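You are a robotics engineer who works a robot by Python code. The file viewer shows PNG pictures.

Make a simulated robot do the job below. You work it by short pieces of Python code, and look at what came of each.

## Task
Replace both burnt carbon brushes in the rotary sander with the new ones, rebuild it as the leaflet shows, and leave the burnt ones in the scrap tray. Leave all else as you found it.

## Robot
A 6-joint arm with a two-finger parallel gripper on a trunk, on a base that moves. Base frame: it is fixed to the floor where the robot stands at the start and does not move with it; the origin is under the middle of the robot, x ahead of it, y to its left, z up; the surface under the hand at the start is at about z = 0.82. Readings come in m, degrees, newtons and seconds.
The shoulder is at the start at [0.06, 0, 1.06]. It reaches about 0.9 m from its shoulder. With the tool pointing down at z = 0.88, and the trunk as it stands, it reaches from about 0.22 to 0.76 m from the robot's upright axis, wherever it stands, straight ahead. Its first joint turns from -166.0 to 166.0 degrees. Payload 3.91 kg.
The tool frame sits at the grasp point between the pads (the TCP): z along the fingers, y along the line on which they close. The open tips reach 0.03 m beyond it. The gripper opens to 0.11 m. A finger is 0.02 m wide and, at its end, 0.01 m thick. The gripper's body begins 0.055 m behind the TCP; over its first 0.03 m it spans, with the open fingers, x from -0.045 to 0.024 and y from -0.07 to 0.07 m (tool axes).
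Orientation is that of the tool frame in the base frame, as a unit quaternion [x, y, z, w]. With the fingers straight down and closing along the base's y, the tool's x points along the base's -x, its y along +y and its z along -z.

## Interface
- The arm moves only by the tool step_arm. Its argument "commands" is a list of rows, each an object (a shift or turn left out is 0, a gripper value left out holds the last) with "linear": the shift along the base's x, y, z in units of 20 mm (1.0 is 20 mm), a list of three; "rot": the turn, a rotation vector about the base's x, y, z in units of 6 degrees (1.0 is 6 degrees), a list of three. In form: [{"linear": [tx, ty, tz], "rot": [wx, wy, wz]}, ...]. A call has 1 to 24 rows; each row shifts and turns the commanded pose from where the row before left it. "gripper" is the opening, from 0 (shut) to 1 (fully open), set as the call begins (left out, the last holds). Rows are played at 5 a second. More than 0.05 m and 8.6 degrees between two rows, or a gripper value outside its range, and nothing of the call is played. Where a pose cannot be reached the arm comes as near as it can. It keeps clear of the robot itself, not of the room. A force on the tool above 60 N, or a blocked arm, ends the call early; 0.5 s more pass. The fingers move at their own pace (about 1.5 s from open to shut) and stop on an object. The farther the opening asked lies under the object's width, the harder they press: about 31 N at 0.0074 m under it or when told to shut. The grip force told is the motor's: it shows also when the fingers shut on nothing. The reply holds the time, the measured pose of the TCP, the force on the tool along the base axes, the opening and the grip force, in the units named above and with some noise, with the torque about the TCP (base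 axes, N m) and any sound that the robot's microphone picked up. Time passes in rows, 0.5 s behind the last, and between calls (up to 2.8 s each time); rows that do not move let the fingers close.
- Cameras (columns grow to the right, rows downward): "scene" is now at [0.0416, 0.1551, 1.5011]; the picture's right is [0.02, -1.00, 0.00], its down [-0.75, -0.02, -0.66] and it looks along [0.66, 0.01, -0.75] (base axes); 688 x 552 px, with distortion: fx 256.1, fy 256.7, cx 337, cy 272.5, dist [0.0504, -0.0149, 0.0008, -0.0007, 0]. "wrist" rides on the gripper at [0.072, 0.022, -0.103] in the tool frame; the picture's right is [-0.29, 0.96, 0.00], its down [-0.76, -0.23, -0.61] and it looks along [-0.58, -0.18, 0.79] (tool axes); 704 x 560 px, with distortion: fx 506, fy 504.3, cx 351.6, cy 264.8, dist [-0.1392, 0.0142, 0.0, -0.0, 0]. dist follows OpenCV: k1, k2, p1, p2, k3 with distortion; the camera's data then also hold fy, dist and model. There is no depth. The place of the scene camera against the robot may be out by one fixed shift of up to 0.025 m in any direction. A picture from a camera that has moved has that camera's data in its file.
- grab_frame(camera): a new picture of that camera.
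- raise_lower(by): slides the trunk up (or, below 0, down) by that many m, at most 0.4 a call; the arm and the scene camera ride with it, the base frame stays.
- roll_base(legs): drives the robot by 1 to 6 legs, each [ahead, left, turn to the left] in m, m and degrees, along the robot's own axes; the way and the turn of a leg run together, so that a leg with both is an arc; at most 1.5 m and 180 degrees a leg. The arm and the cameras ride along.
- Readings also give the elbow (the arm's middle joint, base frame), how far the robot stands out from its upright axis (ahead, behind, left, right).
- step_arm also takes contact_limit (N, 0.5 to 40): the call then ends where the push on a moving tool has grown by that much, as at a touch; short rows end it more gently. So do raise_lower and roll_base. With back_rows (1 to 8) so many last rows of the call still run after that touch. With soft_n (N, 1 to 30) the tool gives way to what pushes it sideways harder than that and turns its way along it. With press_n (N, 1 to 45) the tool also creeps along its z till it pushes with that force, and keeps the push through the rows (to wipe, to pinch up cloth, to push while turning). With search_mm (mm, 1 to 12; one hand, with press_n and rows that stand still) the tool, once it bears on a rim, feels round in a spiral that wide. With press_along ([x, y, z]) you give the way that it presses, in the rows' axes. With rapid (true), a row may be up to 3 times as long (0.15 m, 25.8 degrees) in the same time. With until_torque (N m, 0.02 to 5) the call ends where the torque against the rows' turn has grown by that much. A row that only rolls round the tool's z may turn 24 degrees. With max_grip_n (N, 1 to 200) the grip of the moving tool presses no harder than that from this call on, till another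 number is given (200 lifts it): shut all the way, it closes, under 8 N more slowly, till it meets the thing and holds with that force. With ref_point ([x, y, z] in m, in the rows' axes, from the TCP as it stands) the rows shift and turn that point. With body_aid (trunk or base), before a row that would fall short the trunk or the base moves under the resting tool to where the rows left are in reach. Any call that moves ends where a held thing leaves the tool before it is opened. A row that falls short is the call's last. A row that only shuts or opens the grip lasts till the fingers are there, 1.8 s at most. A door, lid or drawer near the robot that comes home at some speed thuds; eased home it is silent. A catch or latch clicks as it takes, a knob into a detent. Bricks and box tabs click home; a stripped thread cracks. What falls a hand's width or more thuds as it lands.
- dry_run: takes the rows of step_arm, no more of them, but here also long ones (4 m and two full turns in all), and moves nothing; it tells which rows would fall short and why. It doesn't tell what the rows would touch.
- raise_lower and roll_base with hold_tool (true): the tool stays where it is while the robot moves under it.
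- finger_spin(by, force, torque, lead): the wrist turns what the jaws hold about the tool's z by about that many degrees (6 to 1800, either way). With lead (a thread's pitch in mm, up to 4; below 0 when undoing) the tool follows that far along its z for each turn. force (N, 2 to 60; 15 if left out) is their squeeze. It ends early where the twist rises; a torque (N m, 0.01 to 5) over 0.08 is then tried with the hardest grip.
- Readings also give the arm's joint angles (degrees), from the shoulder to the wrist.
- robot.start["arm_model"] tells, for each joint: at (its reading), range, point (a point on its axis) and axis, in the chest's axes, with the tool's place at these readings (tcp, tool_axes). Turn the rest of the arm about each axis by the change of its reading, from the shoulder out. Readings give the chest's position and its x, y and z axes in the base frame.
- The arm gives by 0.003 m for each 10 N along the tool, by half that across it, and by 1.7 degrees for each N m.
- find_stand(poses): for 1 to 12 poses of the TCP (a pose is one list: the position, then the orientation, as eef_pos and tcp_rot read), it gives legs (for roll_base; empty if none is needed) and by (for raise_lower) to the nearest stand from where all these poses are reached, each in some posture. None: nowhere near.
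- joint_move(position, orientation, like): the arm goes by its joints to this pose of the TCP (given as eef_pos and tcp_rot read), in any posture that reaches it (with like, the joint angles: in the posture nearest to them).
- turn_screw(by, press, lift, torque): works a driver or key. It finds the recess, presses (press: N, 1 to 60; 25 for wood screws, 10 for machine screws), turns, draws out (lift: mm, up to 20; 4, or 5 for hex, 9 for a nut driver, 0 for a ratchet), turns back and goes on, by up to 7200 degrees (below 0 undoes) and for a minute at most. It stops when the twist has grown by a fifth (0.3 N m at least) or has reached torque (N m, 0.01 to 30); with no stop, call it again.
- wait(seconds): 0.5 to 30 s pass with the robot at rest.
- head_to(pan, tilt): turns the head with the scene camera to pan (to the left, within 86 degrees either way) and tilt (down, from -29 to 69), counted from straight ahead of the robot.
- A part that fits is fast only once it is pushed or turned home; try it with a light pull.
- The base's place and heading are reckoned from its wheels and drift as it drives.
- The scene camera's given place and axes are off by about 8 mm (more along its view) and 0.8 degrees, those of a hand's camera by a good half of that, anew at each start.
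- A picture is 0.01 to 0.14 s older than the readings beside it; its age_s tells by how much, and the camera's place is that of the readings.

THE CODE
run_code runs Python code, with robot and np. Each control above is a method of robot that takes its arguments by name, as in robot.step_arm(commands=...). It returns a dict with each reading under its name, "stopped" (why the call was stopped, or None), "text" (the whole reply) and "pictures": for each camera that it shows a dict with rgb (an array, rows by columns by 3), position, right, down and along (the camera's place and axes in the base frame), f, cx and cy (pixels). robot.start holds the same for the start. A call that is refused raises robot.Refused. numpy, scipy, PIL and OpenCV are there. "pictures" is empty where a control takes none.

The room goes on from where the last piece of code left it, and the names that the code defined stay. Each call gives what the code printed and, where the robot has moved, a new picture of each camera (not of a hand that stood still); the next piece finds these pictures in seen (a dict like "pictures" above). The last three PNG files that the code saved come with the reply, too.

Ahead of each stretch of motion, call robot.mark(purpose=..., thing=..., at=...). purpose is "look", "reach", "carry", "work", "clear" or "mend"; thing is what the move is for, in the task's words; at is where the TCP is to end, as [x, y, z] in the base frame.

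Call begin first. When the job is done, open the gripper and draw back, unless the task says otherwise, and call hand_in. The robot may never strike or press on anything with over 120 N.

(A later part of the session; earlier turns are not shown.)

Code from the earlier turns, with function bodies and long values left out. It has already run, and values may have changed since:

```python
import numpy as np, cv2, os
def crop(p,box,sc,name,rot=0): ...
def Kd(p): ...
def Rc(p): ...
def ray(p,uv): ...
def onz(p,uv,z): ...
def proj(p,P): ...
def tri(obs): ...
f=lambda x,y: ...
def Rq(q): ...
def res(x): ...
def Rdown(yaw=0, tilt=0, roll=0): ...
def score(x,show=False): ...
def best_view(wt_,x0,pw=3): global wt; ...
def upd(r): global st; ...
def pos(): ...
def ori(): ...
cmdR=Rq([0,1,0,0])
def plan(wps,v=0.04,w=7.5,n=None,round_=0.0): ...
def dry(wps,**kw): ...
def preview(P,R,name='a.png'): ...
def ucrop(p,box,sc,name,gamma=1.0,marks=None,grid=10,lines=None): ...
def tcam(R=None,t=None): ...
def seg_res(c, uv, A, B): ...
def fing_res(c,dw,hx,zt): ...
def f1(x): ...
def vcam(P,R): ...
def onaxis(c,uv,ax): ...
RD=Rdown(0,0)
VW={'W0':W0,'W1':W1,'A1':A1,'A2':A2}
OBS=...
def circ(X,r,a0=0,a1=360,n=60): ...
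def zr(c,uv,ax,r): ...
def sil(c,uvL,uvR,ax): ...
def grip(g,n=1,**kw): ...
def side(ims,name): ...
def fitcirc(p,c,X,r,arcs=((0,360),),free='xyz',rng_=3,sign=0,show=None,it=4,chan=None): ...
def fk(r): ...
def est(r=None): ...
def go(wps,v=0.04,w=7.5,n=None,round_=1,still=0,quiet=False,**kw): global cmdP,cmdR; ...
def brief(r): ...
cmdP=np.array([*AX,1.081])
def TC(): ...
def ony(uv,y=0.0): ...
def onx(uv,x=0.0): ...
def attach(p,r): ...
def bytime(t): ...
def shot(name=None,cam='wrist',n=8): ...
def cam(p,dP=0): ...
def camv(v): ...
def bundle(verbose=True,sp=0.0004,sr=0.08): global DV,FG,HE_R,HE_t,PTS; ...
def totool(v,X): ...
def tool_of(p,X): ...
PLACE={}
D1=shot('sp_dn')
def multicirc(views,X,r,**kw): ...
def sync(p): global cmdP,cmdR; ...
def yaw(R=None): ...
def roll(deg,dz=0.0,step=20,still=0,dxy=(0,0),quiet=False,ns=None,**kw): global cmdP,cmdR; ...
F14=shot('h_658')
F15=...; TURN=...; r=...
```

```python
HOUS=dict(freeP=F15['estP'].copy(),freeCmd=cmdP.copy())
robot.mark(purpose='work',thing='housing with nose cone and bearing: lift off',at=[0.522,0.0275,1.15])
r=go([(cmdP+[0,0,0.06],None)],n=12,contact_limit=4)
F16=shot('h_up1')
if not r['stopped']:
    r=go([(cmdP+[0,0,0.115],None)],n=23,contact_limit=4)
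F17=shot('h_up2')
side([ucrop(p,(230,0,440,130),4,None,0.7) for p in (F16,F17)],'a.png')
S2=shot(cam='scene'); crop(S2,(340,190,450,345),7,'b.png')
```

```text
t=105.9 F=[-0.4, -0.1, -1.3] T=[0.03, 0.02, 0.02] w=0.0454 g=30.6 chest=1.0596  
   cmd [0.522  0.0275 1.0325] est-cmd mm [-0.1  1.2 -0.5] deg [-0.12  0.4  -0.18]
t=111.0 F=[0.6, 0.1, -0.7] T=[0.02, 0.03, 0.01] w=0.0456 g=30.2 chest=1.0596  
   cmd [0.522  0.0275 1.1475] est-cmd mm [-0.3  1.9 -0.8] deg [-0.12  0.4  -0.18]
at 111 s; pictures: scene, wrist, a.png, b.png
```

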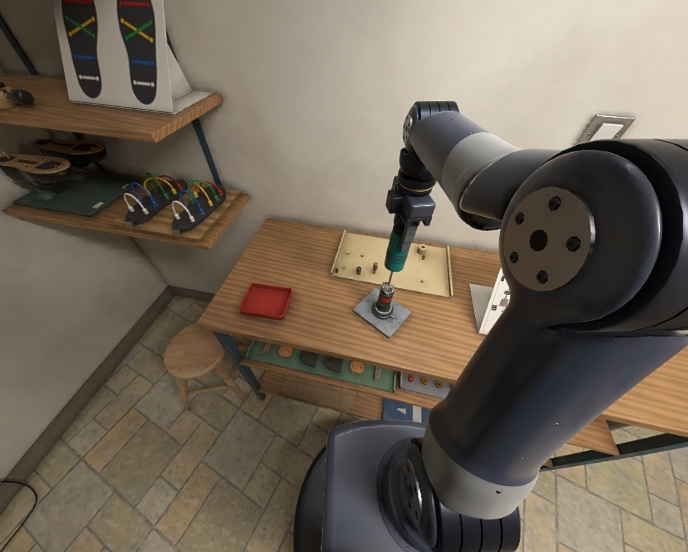

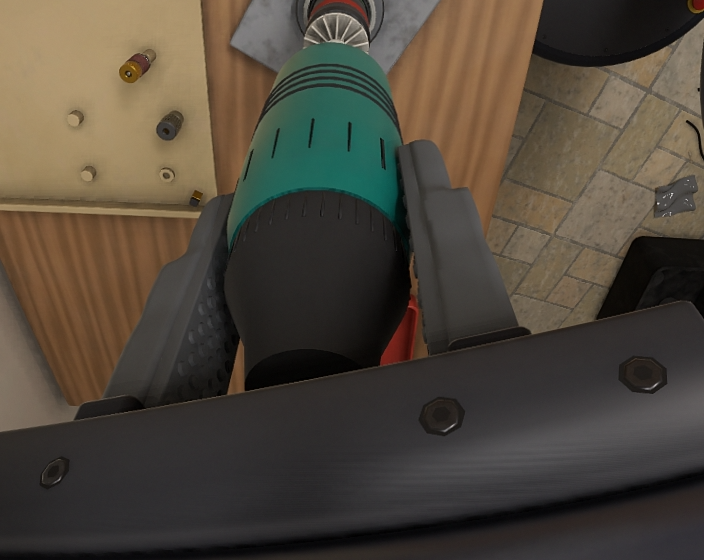

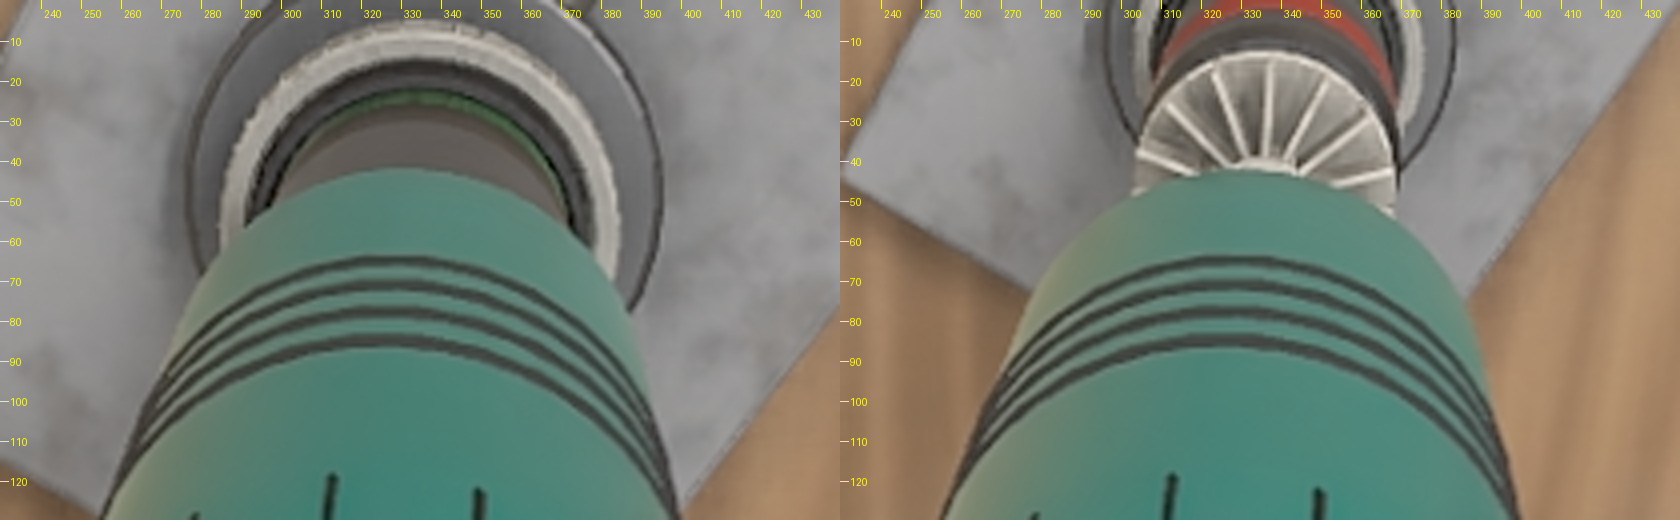

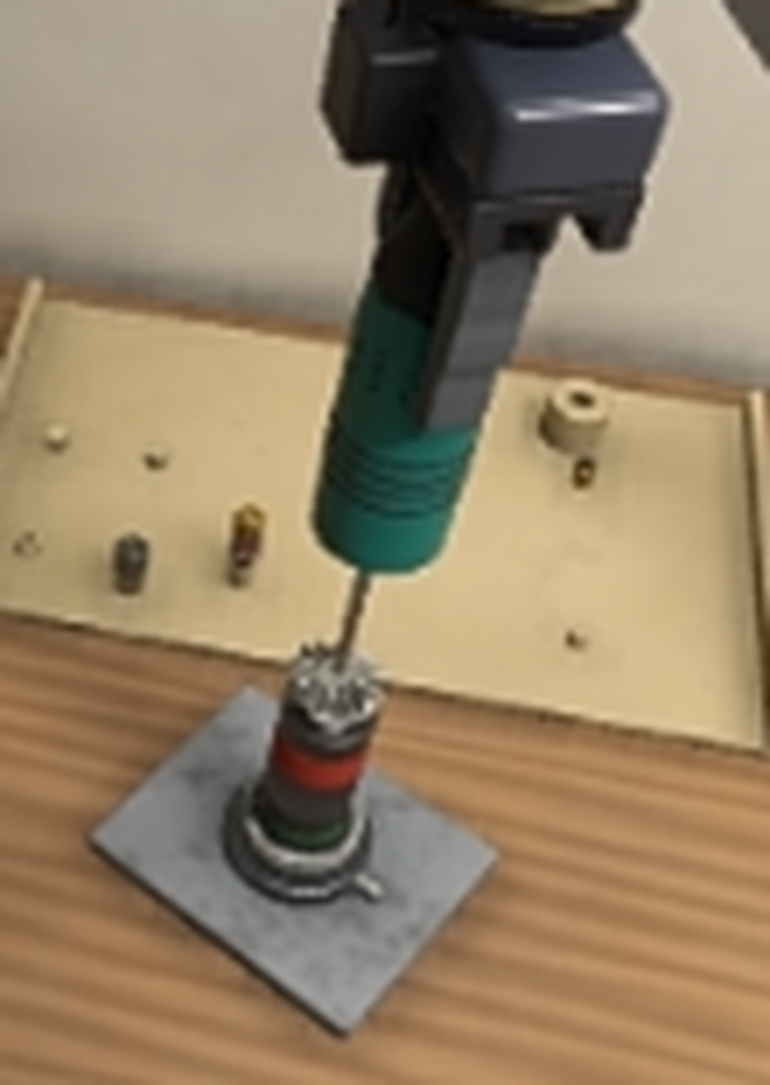

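```python
HP=np.array([0.745,0.025])
robot.mark(purpose='carry',thing='housing with nose cone and bearing, to the mat',at=[*HP,0.94])
wp=[([0.60,0.027,1.145],Rdown(68)),([0.715,0.025,1.07],Rdown(22)),([0.743,0.025,0.99],Rdown(3)),([*HP,0.953],RD)]
print(dry(wp,round_=1,v=0.03))
r=go(wp,v=0.03)
H0=shot('h_hov')
r=go([([*HP,0.933],RD)],n=10,contact_limit=3)
H1=shot('h_dnmat')
```

```text
every row is in reach
t=115.1 F=[0.0, -0.3, -0.8] T=[-0.02, 0.0, -0.01] w=0.0456 g=30.8 chest=1.0596  
   cmd [0.745 0.025 0.953] est-cmd mm [ 0.1  0.2 -1.3] deg [0.   0.11 0.11]
t=117.8 F=[-0.1, -0.4, 0.6] T=[-0.04, -0.01, -0.02] w=0.0456 g=30.7 chest=1.0596  STOP: stopped in row 10: the force on the tool changed by as much as was asked; the commanded pose now lies on the row's line, as far along as the tool got
   cmd [0.745  0.025  0.9344] est-cmd mm [0.1 1.1 0. ] deg [0.   0.   0.11]
at 118 s; pictures: scene, wrist
```

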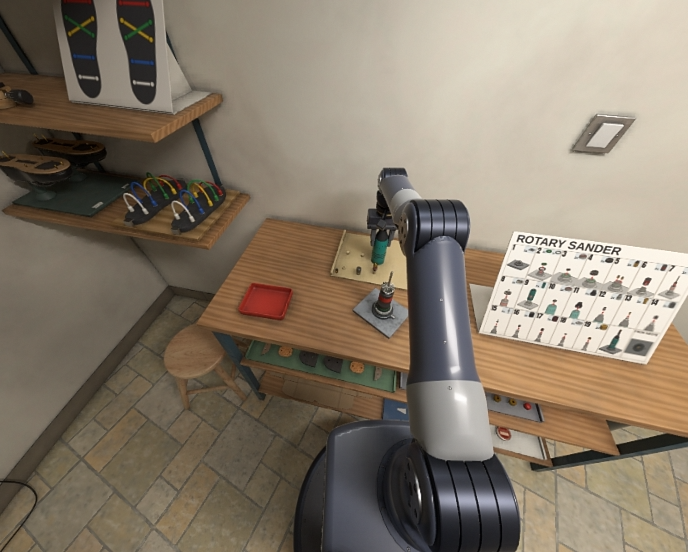

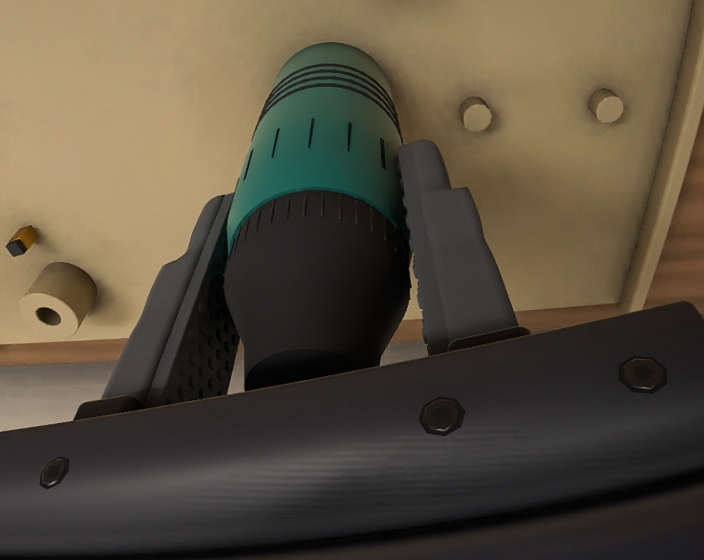

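```python
PLACE['housing']=dict(P=H1['estP'].copy(),cmd=cmdP.copy(),R=cmdR.copy())
side([ucrop(H1,(0,215,110,345),7,None,0.7),ucrop(D1,(555,100,635,180),10,None,0.6)],'a.png')
for uv in [(42.7,378.2),(50.5,386),(59.5,384),(52.5,376)]: print(onz(camv('B1'),uv,0.8447))
for uv in [(53.8,356.8),(64,354.3),(71.8,362.5)]: print(onz(camv('B1'),uv,0.829))
```

```text
[ 0.7563 -0.1476  0.8447]
[ 0.763  -0.1476  0.8447]
[ 0.7628 -0.1409  0.8447]
[ 0.7561 -0.1404  0.8447]
[ 0.7565 -0.1486  0.829 ]
[ 0.7563 -0.141   0.829 ]
[ 0.7633 -0.1408  0.829 ]
at 118 s; pictures: a.png
```

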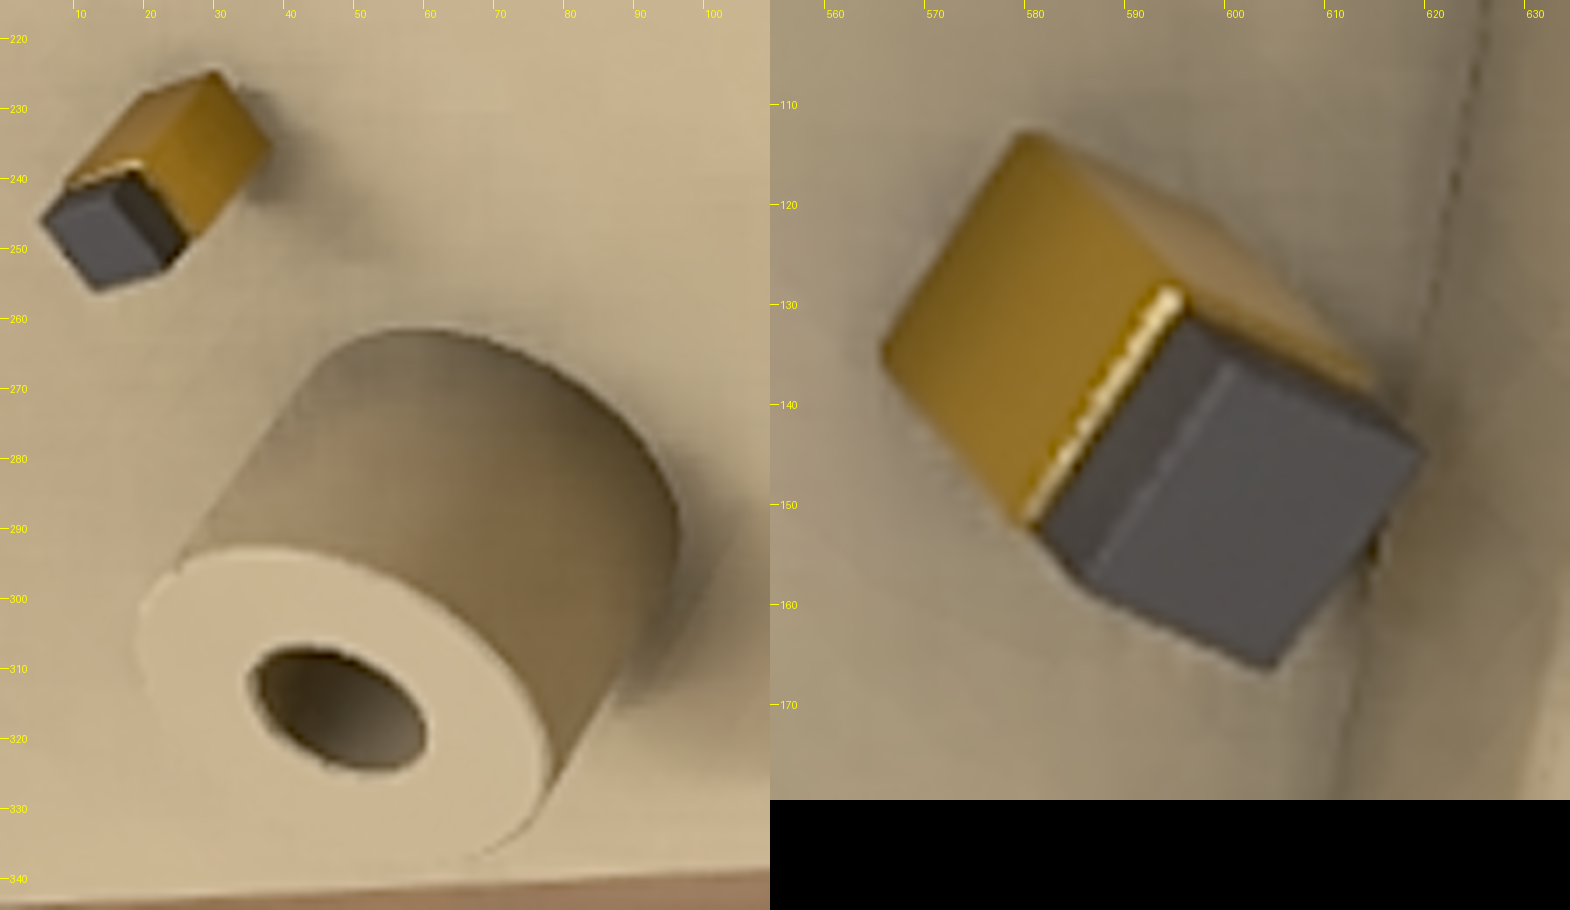

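```python
VW['H1']=H1; VW['D1']=D1
OBS['b2']['H1']=(14.2,249.6); OBS['holder']['H1']=(47.6,315.8); OBS['b1']['D1']=(602.9,151.5); OBS['p3']['D1']=(510.0,214.5)
c=cam(D1); q=fitcirc(D1,c,PTS['p3'],0.0032,free='xyz',rng_=4,sign=1); OBS['p3']['D1']=tuple(proj(c,q[0][:3])); print(q,OBS['p3']['D1'])
so=bundle()
for v,top,bot in [('H1',[(5.2,246),(13.5,256.4),(23.3,253.2),(14.8,243)],[(20,227.6),(30.5,224.4),(38.6,235)]),('D1',[(600.5,135.5),(620.3,144.8),(604.7,167),(586,158.5)],[(565.5,135.3),(580,112.2),(599.5,121)])]:
    zt=PTS['b2' if v=='H1' else 'b1'][2]
    T=np.array([onz(camv(v),uv,zt) for uv in top]); B=np.array([onz(camv(v),uv,0.829) for uv in bot])
    for X in (np.r_[T,T[:1]],B):
        d=np.diff(X,axis=0); print(v,X[:4].mean(0),(np.linalg.norm(d,axis=1)*1e3).round(1),np.degrees(np.arctan2(d[:,1],d[:,0])).round(1))
c=camv('H1'); print(fitcirc(H1,c,PTS['holder'],0.005,free='xyr',sign=1),fitcirc(H1,c,PTS['holder'],0.014,[(90,200)],free='r',rng_=5))
```

```text
(array([0.6936, 0.1468, 0.8419, 0.0032]), 0.11090440060711018, 87) (np.float64(508.6825491091406), np.float64(215.47357630616142))
HE [-3.4977  7.3444  7.4755] [ 0.3632 -0.4982  0.034 ] sd [0.1847 0.143  0.5678] [0.0515 0.0691 0.0708] fing [ 1.0103 -0.2019 -0.0261] rms 0.5195853846640108 max 2.884038345413937
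W0 [ 0.03 -0.6  -0.01] [-0. -0. -0.]
W1 [ 0.14 -0.19  0.01] [-0.07 -0.03 -0.03]
A1 [-0.05  0.3  -0.08] [0.05 0.   0.02]
A2 [-0.01  0.17  0.13] [ 0.06  0.01 -0.04]
A4 [0.08 0.25 0.04] [ 0.04 -0.02  0.03]
A6 [0.01 0.09 0.  ] [ 0.02 -0.    0.01]
B1 [ 0.05  0.04 -0.15] [0.01 0.02 0.05]
A3 [-0.01 -0.12 -0.05] [ 0.02 -0.02 -0.  ]
H1 [-0.02 -0.33  0.35] [-0.06 -0.   -0.01]
D1 [-0.2  -0.21 -0.22] [-0.01  0.01  0.01]
holder [ 0.7958 -0.1447  0.8539] [0.7 0.7 0.9]
p5 [ 0.648  -0.1213  0.838 ] [1.5 0.6 2. ]
rimNR [ 0.5873 -0.2021  0.841 ] [0.8 0.7 1.4]
b2 [ 0.7594 -0.1439  0.8441] [0.6 0.6 0.8]
p3 [0.6997 0.148  0.8327] [0.8 0.5 1.2]
b1 [0.6783 0.1736 0.8441] [0.6 0.5 1. ]
p1 [0.773  0.1339 0.8384] [2.7 1.  2.8]
p2 [0.7645 0.0805 0.8365] [2.2 0.4 2.4]
nut [0.5208 0.0277 1.0692] [0.5 0.2 0.7]
cone [0.5201 0.0279 1.006 ] [0.4 0.2 0.8]
plateR [ 0.5212 -0.0629  0.8331] [0.6 0.4 1.4]
plateL [0.5206 0.1178 0.8331] [0.7 0.7 1.4]
plateF [0.6105 0.0418 0.8331] [0.8 0.5 1.4]
p4 [0.6799 0.0403 0.8413] [0.7 0.3 1.2]
H1 [ 0.7594 -0.1438  0.8441] [6.7 6.7 6.6 6.5] [   0.    90.3 -177.7  -90.9]
H1 [ 0.7579 -0.1419  0.829 ] [7.1 6.9] [88.3  0.7]
D1 [0.6784 0.1736 0.8441] [6.8 7.2 6.5 7.2] [  52.3  -37.6 -128.2  144.6]
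D1 [0.6763 0.1734 0.829 ] [7.7 7. ] [142.9  53.1]
(array([ 0.7959, -0.1445,  0.8539,  0.0066]), 0.1923154568984668, 90) (array([ 0.7958, -0.1447,  0.8539,  0.0158]), 0.31738755121750006, 28)
at 118 s; pictures: none, as the robot has not moved
```

```python
X=onz(camv('H1'),(130,358),0.823); print('table back n',0.981*X[0]-0.196*X[1])
robot.mark(purpose='clear',thing='housing with nose cone',at=[0.72,0.02,1.02])
r=grip(0.56,2)
r=go([([0.745,0.025,0.975],RD),([0.742,0.024,1.02],RD)],v=0.025)
H2=shot('h_left'); ucrop(H2,(220,20,440,260),3.5,'a.png',0.7)
B2P=PTS['b2'][:2]
wp=[([0.738,-0.05,1.025],RD),([0.748,-0.125,0.975],RD),([*B2P,0.905],RD),([*B2P,0.888],RD)]
print(dry(wp,round_=1))
robot.mark(purpose='reach',thing='new carbon brush beside the holder',at=[*B2P,0.864])
r=go(wp,v=0.03,gripper=0.2,still=1)
I0=shot('b2_pre'); ucrop(I0,(280,120,380,240),8,'b.png',0.7)
```

```text
table back n 0.8761354818032744
t=118.5 F=[0.3, -1.0, -0.1] T=[-0.03, -0.01, 0.02] w=0.0613 g=0.1 chest=1.0596 {'mean force': [-0.01, -0.19, 0.16]} 
t=119.9 F=[-0.1, 0.0, 0.1] T=[0.01, -0.01, 0.02] w=0.0613 g=0.1 chest=1.0596  
   cmd [0.742 0.024 1.02 ] est-cmd mm [-0.4  0.7  1.6] deg [0.   0.   0.11]
every row is in reach
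t=122.4 F=[0.6, 0.7, 0.1] T=[0.02, -0.01, 0.0] w=0.0216 g=0.2 chest=1.0596  
   cmd [ 0.7594 -0.1439  0.888 ] est-cmd mm [-0.3  0.2  0.5] deg [0.46 0.11 0.  ]
at 122 s; pictures: scene, wrist, a.png, b.png
```

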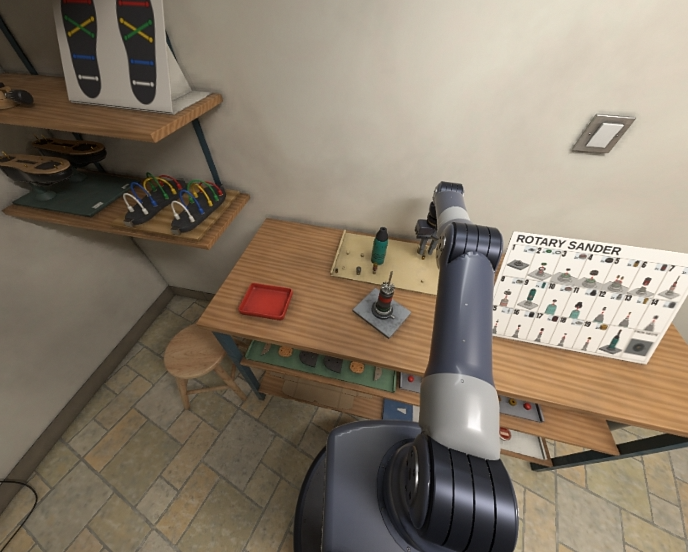

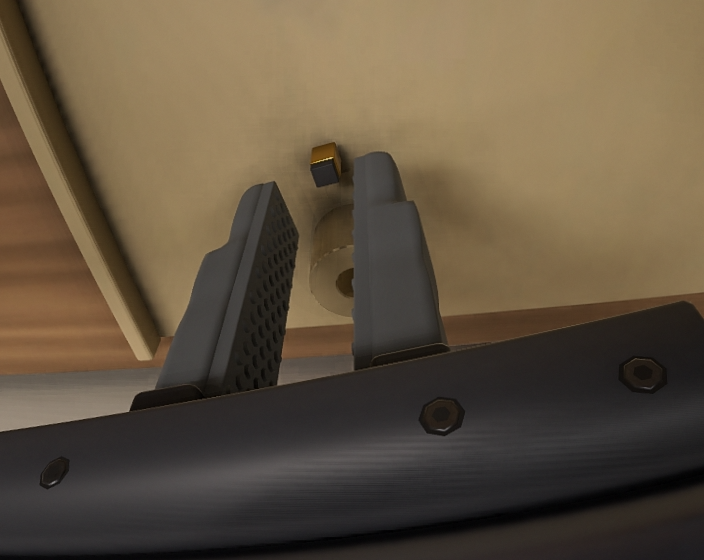

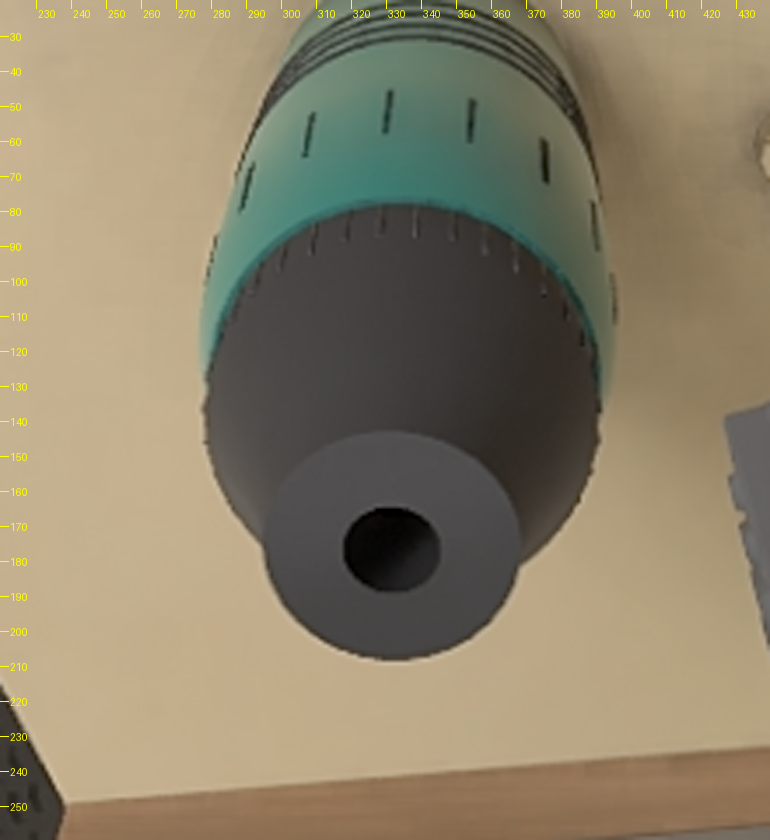

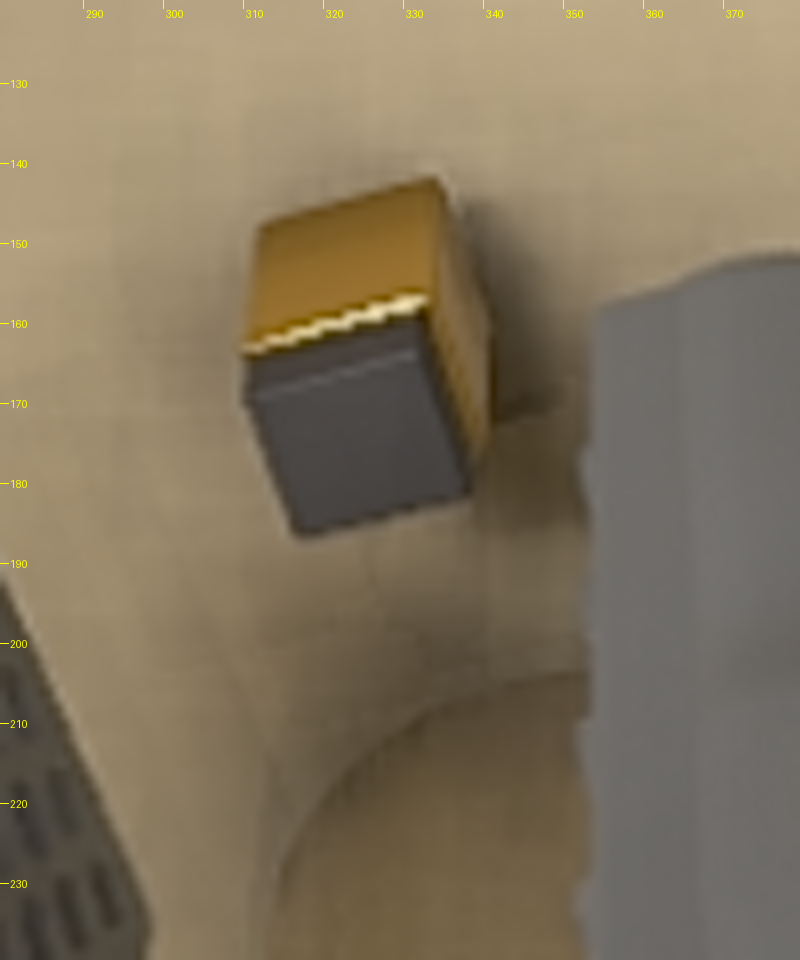

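```python
def quad(p,uvs,z):
    T=np.array([onz(cam(p),uv,z) for uv in uvs]); d=np.diff(np.r_[T,T[:1]],axis=0)
    ang=np.degrees(np.arctan2(d[:,1],d[:,0])); a=np.degrees(np.angle(np.exp(4j*np.radians(ang)).sum()))/4
    print('centre',T.mean(0),'sides',(np.linalg.norm(d,axis=1)*1e3).round(2),ang.round(1),'yaw',round(a,1),'tool',(tool_of(p,T.mean(0))*1e3).round(1)); return T.mean(0),a
X,a=quad(I0,[(310,169.5),(331.8,163.3),(339,181.5),(316.7,187.3)],0.8441)
sync(I0)
r=go([([X[0],X[1],0.8635],Rdown(a))],v=0.01)
I1=shot('b2_at')
r=grip(0,2)
I2=shot('b2_g')
B2N=np.array([0.685,-0.098])
robot.mark(purpose='carry',thing='new carbon brush, to a clear spot on the mat',at=[*B2N,0.864])
r=go([([X[0]-0.002,X[1],0.878],None),([0.72,-0.12,0.885],None),([*B2N,0.869],RD)],v=0.025)
I3=shot('b2_hov')
side([ucrop(p,(280,140,370,250),5,None,0.7) for p in (I1,I2,I3)],'a.png')
```

```text
centre [ 0.7593 -0.1443  0.8441] sides [7.07 6.65 7.34 6.53] [ 90.2   1.6 -90.7 179.3] yaw 0.1 tool [ 0.1 -0.8 44.5]
t=123.6 F=[0.1, -0.7, -0.2] T=[-0.01, -0.02, 0.01] w=0.0216 g=0.1 chest=1.0596  
   cmd [ 0.7593 -0.1443  0.8635] est-cmd mm [-0.2  0.1 -1.2] deg [-0.    0.23  0.01]
t=124.6 F=[-0.4, -0.8, 0.2] T=[0.01, 0.02, -0.01] w=0.007 g=30.5 chest=1.0596 {'mean force': [0.01, -0.07, 0.18]} 
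t=126.2 F=[-0.3, 0.7, 0.0] T=[-0.01, 0.0, -0.04] w=0.007 g=30.6 chest=1.0596  
   cmd [ 0.685 -0.098  0.869] est-cmd mm [-1.1  0.3 -0.1] deg [-0.23  0.    0.11]
at 126 s; pictures: scene, wrist, a.png
```

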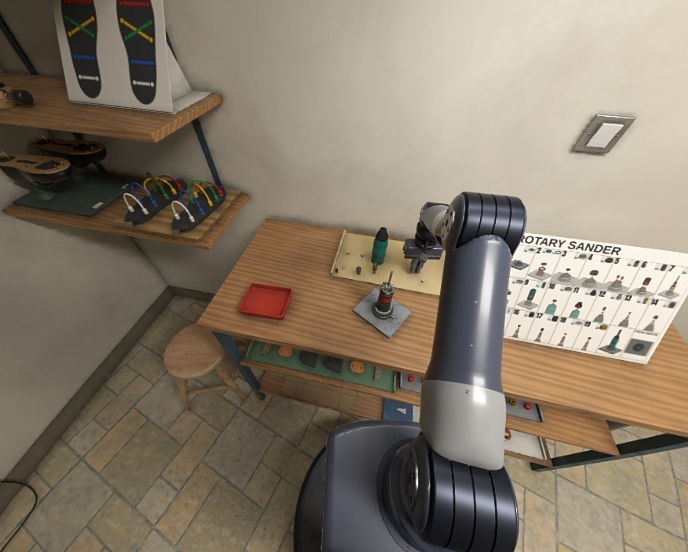

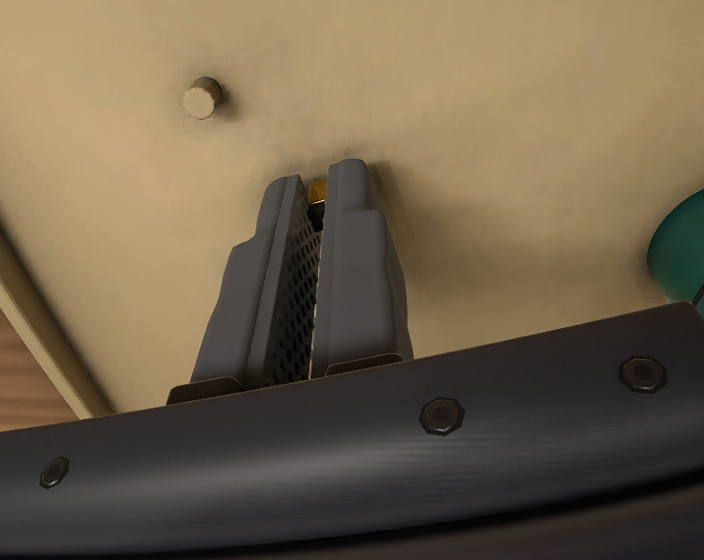

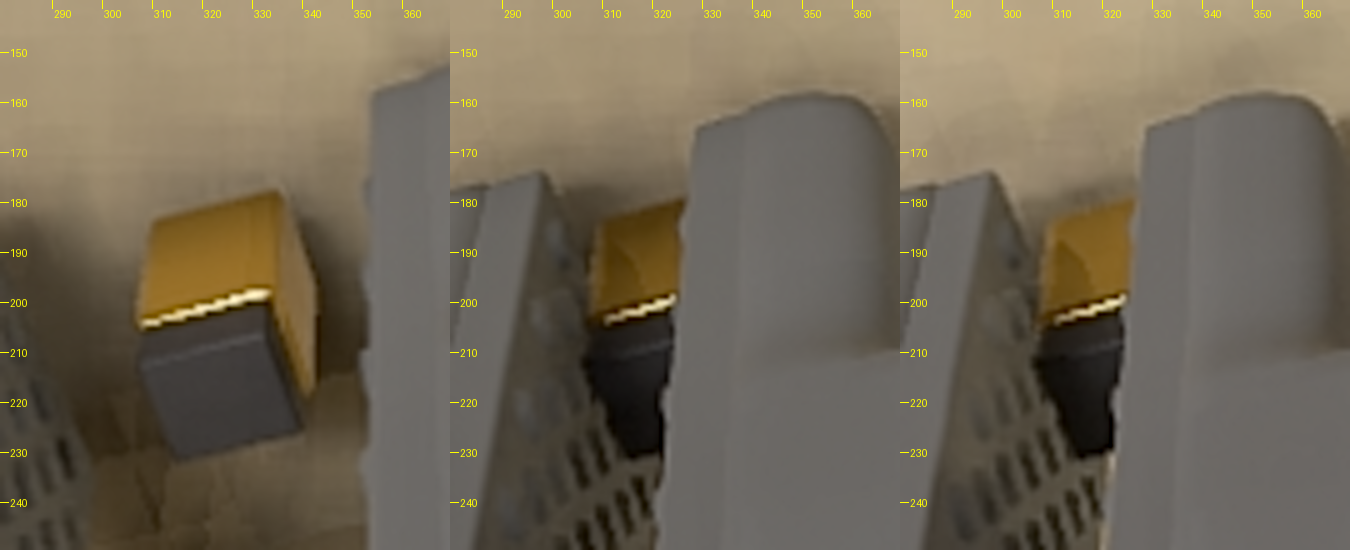

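```python
r=go([([*B2N,0.860],RD)],n=9,contact_limit=2)
I4=shot('b2_dn'); PLACE['b2']=dict(P=I4['estP'].copy(),cmd=cmdP.copy(),R=cmdR.copy())
robot.mark(purpose='clear',thing='new carbon brush',at=[*B2N,0.89])
r=grip(0.2,2)
r=go([(cmdP+[0,0,0.025],RD)],v=0.015)
I5=shot('b2_left')
RT=Rdown(-11,15); AX=np.array([0.5213,0.028])
zt=RT[:,2]
P=np.array([*AX,0.995])-zt*0.058
wp=[([0.66,-0.085,0.97],Rdown(-3,4)),([0.585,-0.035,1.055],Rdown(-7,10)),([0.52,0.02,1.068],Rdown(-10.5,14)),(P,RT)]
print(P,dry(wp,round_=1))
robot.mark(purpose='reach',thing='armature shaft',at=[*AX,0.995])
r=go(wp,v=0.03,still=1)
J0=shot('a_pre')
ucrop(I5,(280,120,380,240),5,'b.png',0.7)
ucrop(J0,(230,0,450,260),4,'a.png',0.65)
```

```text
t=128.3 F=[-0.5, 1.2, -0.2] T=[0.0, -0.01, 0.03] w=0.007 g=30.7 chest=1.0596  STOP: stopped in row 8: the force on the tool changed by as much as was asked; the commanded pose now lies on the row's line, as far along as the tool got
   cmd [ 0.685  -0.098   0.8631] est-cmd mm [-1.2  1.1  0. ] deg [-0.11  0.11  0.11]
t=129.0 F=[-0.8, 0.6, 0.1] T=[0.01, -0.01, 0.01] w=0.0223 g=0.1 chest=1.0596 {'mean force': [-0.16, -0.03, -0.13]} 
t=129.9 F=[0.7, 0.0, 1.5] T=[0.02, -0.03, 0.04] w=0.0223 g=0.1 chest=1.0596  
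   cmd [ 0.685  -0.098   0.8881] est-cmd mm [ 0.1 -0.   0. ] deg [0.   0.11 0.11]
[0.5066 0.0309 1.051 ] every row is in reach
t=133.4 F=[-0.6, -0.1, -0.3] T=[0.0, 0.02, -0.01] w=0.0223 g=0.1 chest=1.0599  
   cmd [0.5066 0.0309 1.051 ] est-cmd mm [ 0.3  0.6 -1.2] deg [-0.15  0.01 -0.13]
at 133 s; pictures: scene, wrist, b.png, a.png
```

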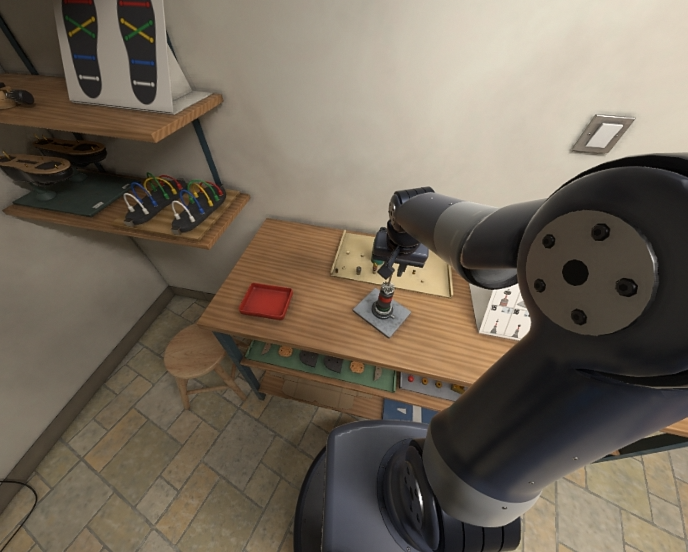

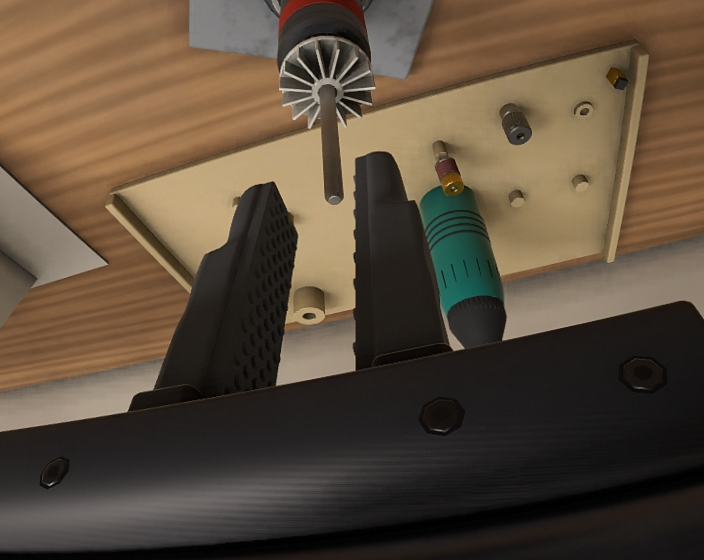

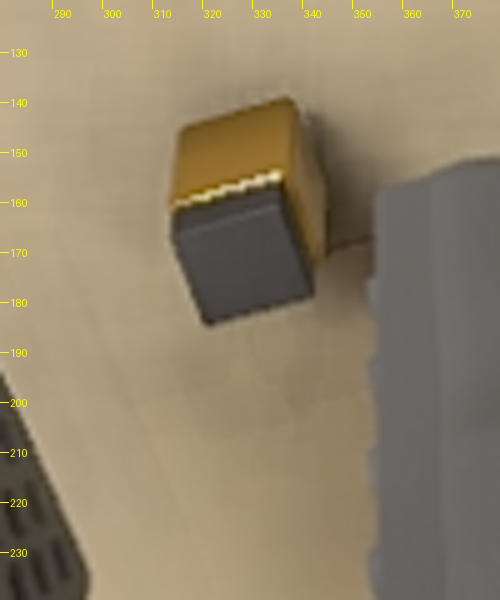

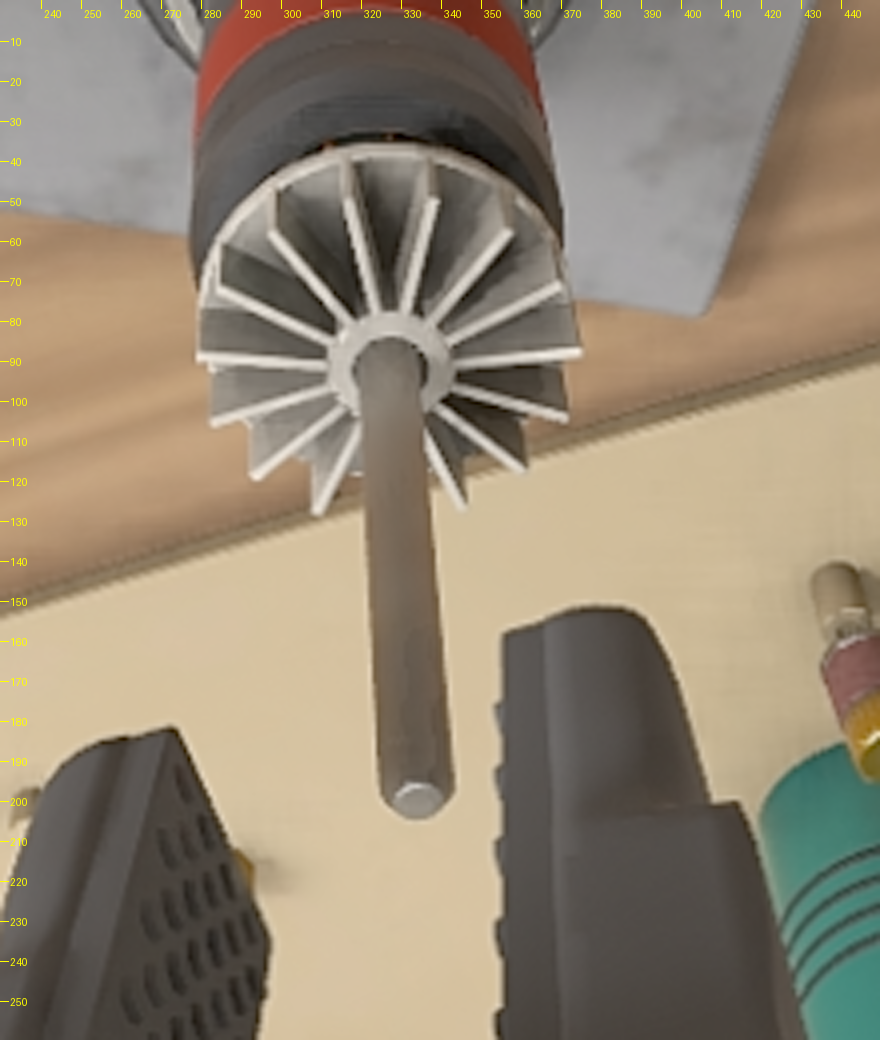

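```python
c=cam(J0)
print('top',onz(c,(334,199.6),1.0153),'hub',onaxis(c,(327.3,91.5),AX))
zf=onaxis(c,(327.3,91.5),AX)[2]
print('hub circ',fitcirc(J0,c,[*AX,zf],0.0065,[(130,250)],'r'))
print('fan dia',sil(c,(279,88.7),(375.3,87.5),AX),'stator',sil(c,(277.6,55),(369.5,50),AX),'shaft',sil(c,(324,190),(343,190),AX),sil(c,(320.7,110),(335.8,110),AX))
print('fan disc',zr(c,(326,35),AX,0.0195),'stator top',zr(c,(324,14),AX,0.0205),'red top',zr(c,(322,2),AX,0.0205))
Xb2,ab2=quad(I5,[(313.3,166.8),(335.3,160.5),(342.5,178.7),(320.5,184.7)],0.8441)
```

```text
top [0.5214 0.0292 1.0153] hub [0.5219 0.0292 0.9563]
hub circ (array([0.5213, 0.028 , 0.9563, 0.0057]), 0.5713875088645937, 17)
fan dia (np.float64(36.47735152784519), np.float64(-1.2265367315747593)) stator (np.float64(38.21837093359624), np.float64(-0.8138911874162689)) shaft (np.float64(5.873223251735532), np.float64(-1.1598727002501001)) (np.float64(5.493412103909128), np.float64(-1.1906496689928527))
fan disc 0.9489482302424666 stator top 0.9337968902850503 red top 0.9229188375917368
centre [ 0.6841 -0.0975  0.8441] sides [7.09 6.58 7.21 6.54] [  90.7    1.9  -89.7 -179.2] yaw 0.9 tool [ 1.   0.6 43.8]
at 133 s; pictures: none, as the robot has not moved
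```

```python
AR=np.array([0.5215,0.0291]); sync(J0)
r=go([([*AR,0.996],RT)],v=0.016,still=1)
J1=shot('a_at'); print('top',onz(cam(J1),(0,0),1.0153)*0,tool_of(J1,[*AR,1.0153]))
r=grip(0,2)
J2=shot('a_g')
robot.mark(purpose='work',thing='armature with fan: draw out',at=[*AR,1.11])
r=go([(cmdP+[0,0,0.035],None)],n=9,contact_limit=6)
J3=shot('a_up1')
side([ucrop(p,(230,40,450,380),2.5,None,0.65) for p in (J1,J2,J3)],'a.png')
```

```text
t=134.7 F=[-0.4, 0.6, -0.3] T=[-0.02, -0.01, -0.01] w=0.0223 g=0.0 chest=1.0599  
   cmd [0.5215 0.0291 0.996 ] est-cmd mm [ 0.6 -0.9  0.4] deg [-0.14  0.12 -0.13]
top [0. 0. 0.] [-0.0043  0.0004 -0.0185]
t=135.7 F=[-0.6, -0.2, -0.2] T=[-0.04, 0.01, -0.05] w=0.0055 g=31.1 chest=1.0599 {'mean force': [-0.12, -0.28, -0.05]} 
t=137.9 F=[0.5, -0.2, -2.3] T=[0.0, -0.02, 0.01] w=0.0055 g=31.0 chest=1.0599  
   cmd [0.5215 0.0291 1.031 ] est-cmd mm [-0.5  0.8  1.2] deg [-0.14  0.12 -0.13]
at 138 s; pictures: scene, wrist, a.png
```

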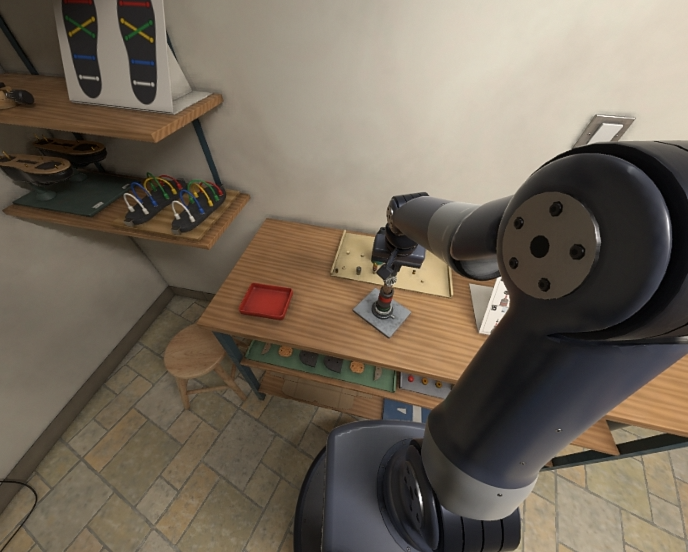

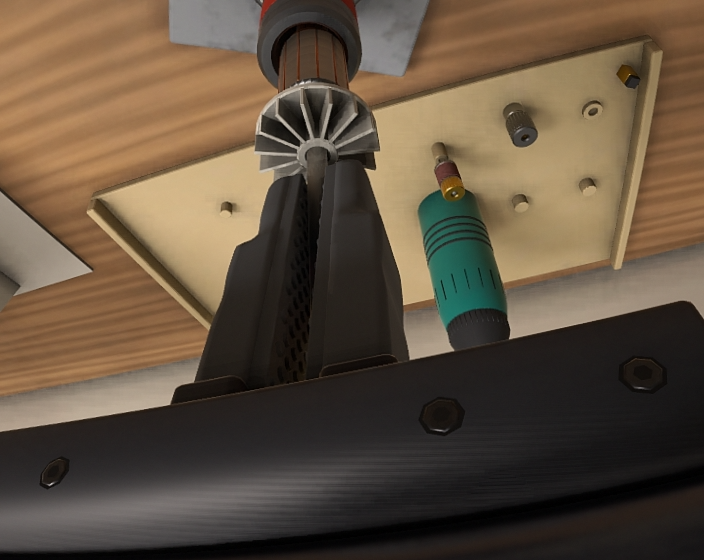

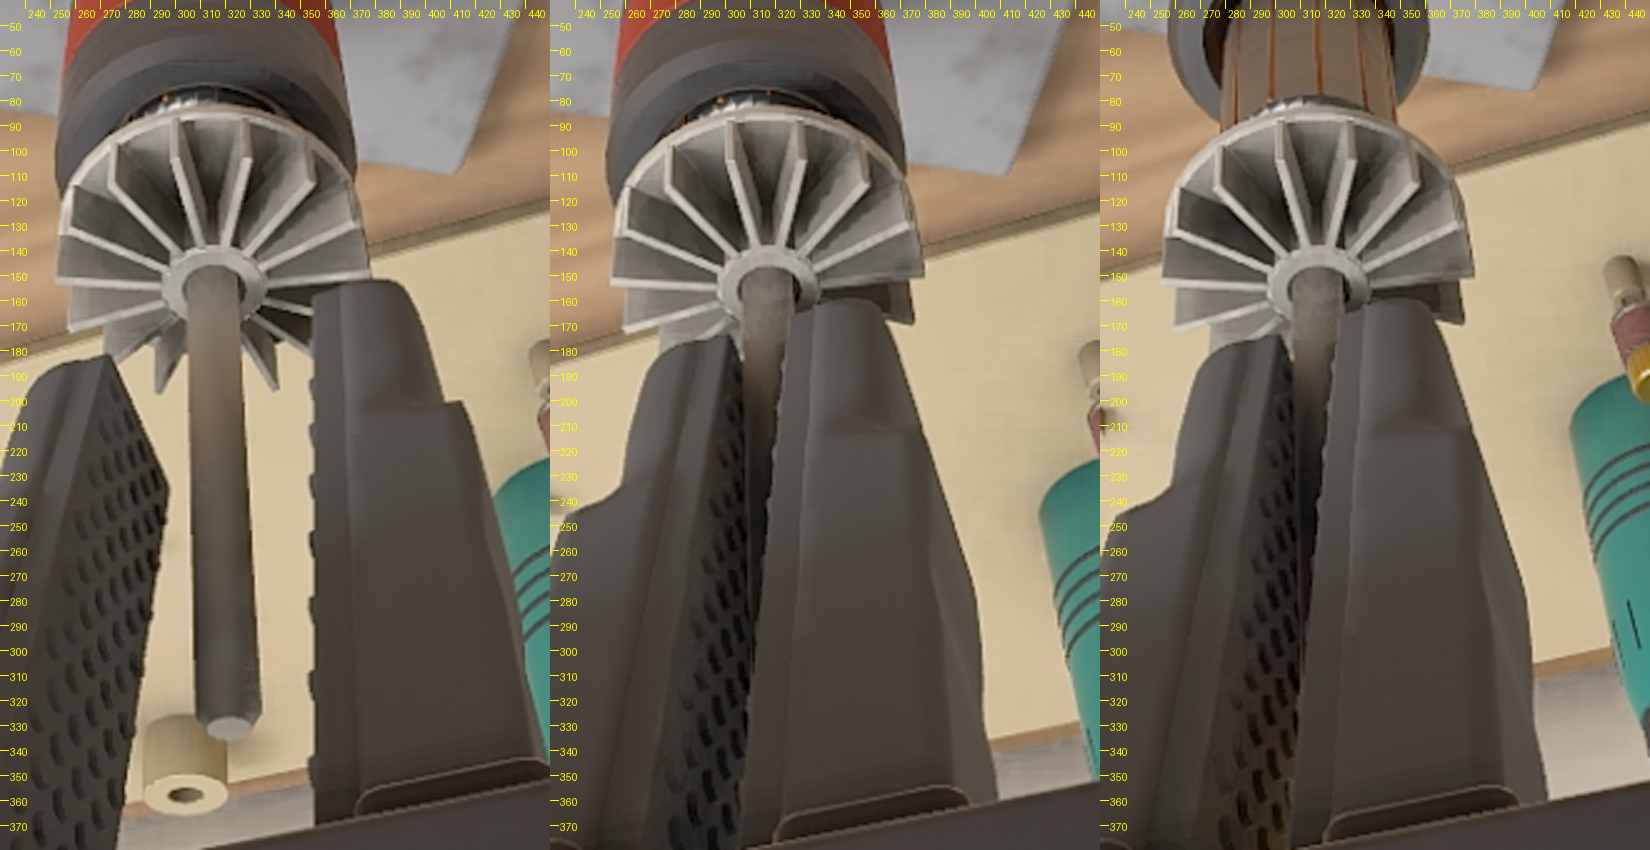

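```python
ARM=dict(seatP=J2['estP'].copy(),seatR=J2['estR'].copy())
r=go([(cmdP+[0,0,0.072],None)],n=15,contact_limit=4)
J4=shot('a_up2')
ucrop(J4,(230,0,400,190),5,'a.png',0.65)
S3=shot(cam='scene'); crop(S3,(350,215,430,335),8,'b.png')
```

```text
t=141.2 F=[-0.6, -0.4, -2.1] T=[0.0, -0.02, -0.03] w=0.0055 g=31.1 chest=1.0599  
   cmd [0.5215 0.0291 1.103 ] est-cmd mm [0.3 0.4 0.7] deg [-0.14  0.12 -0.13]
at 141 s; pictures: scene, wrist, a.png, b.png
```

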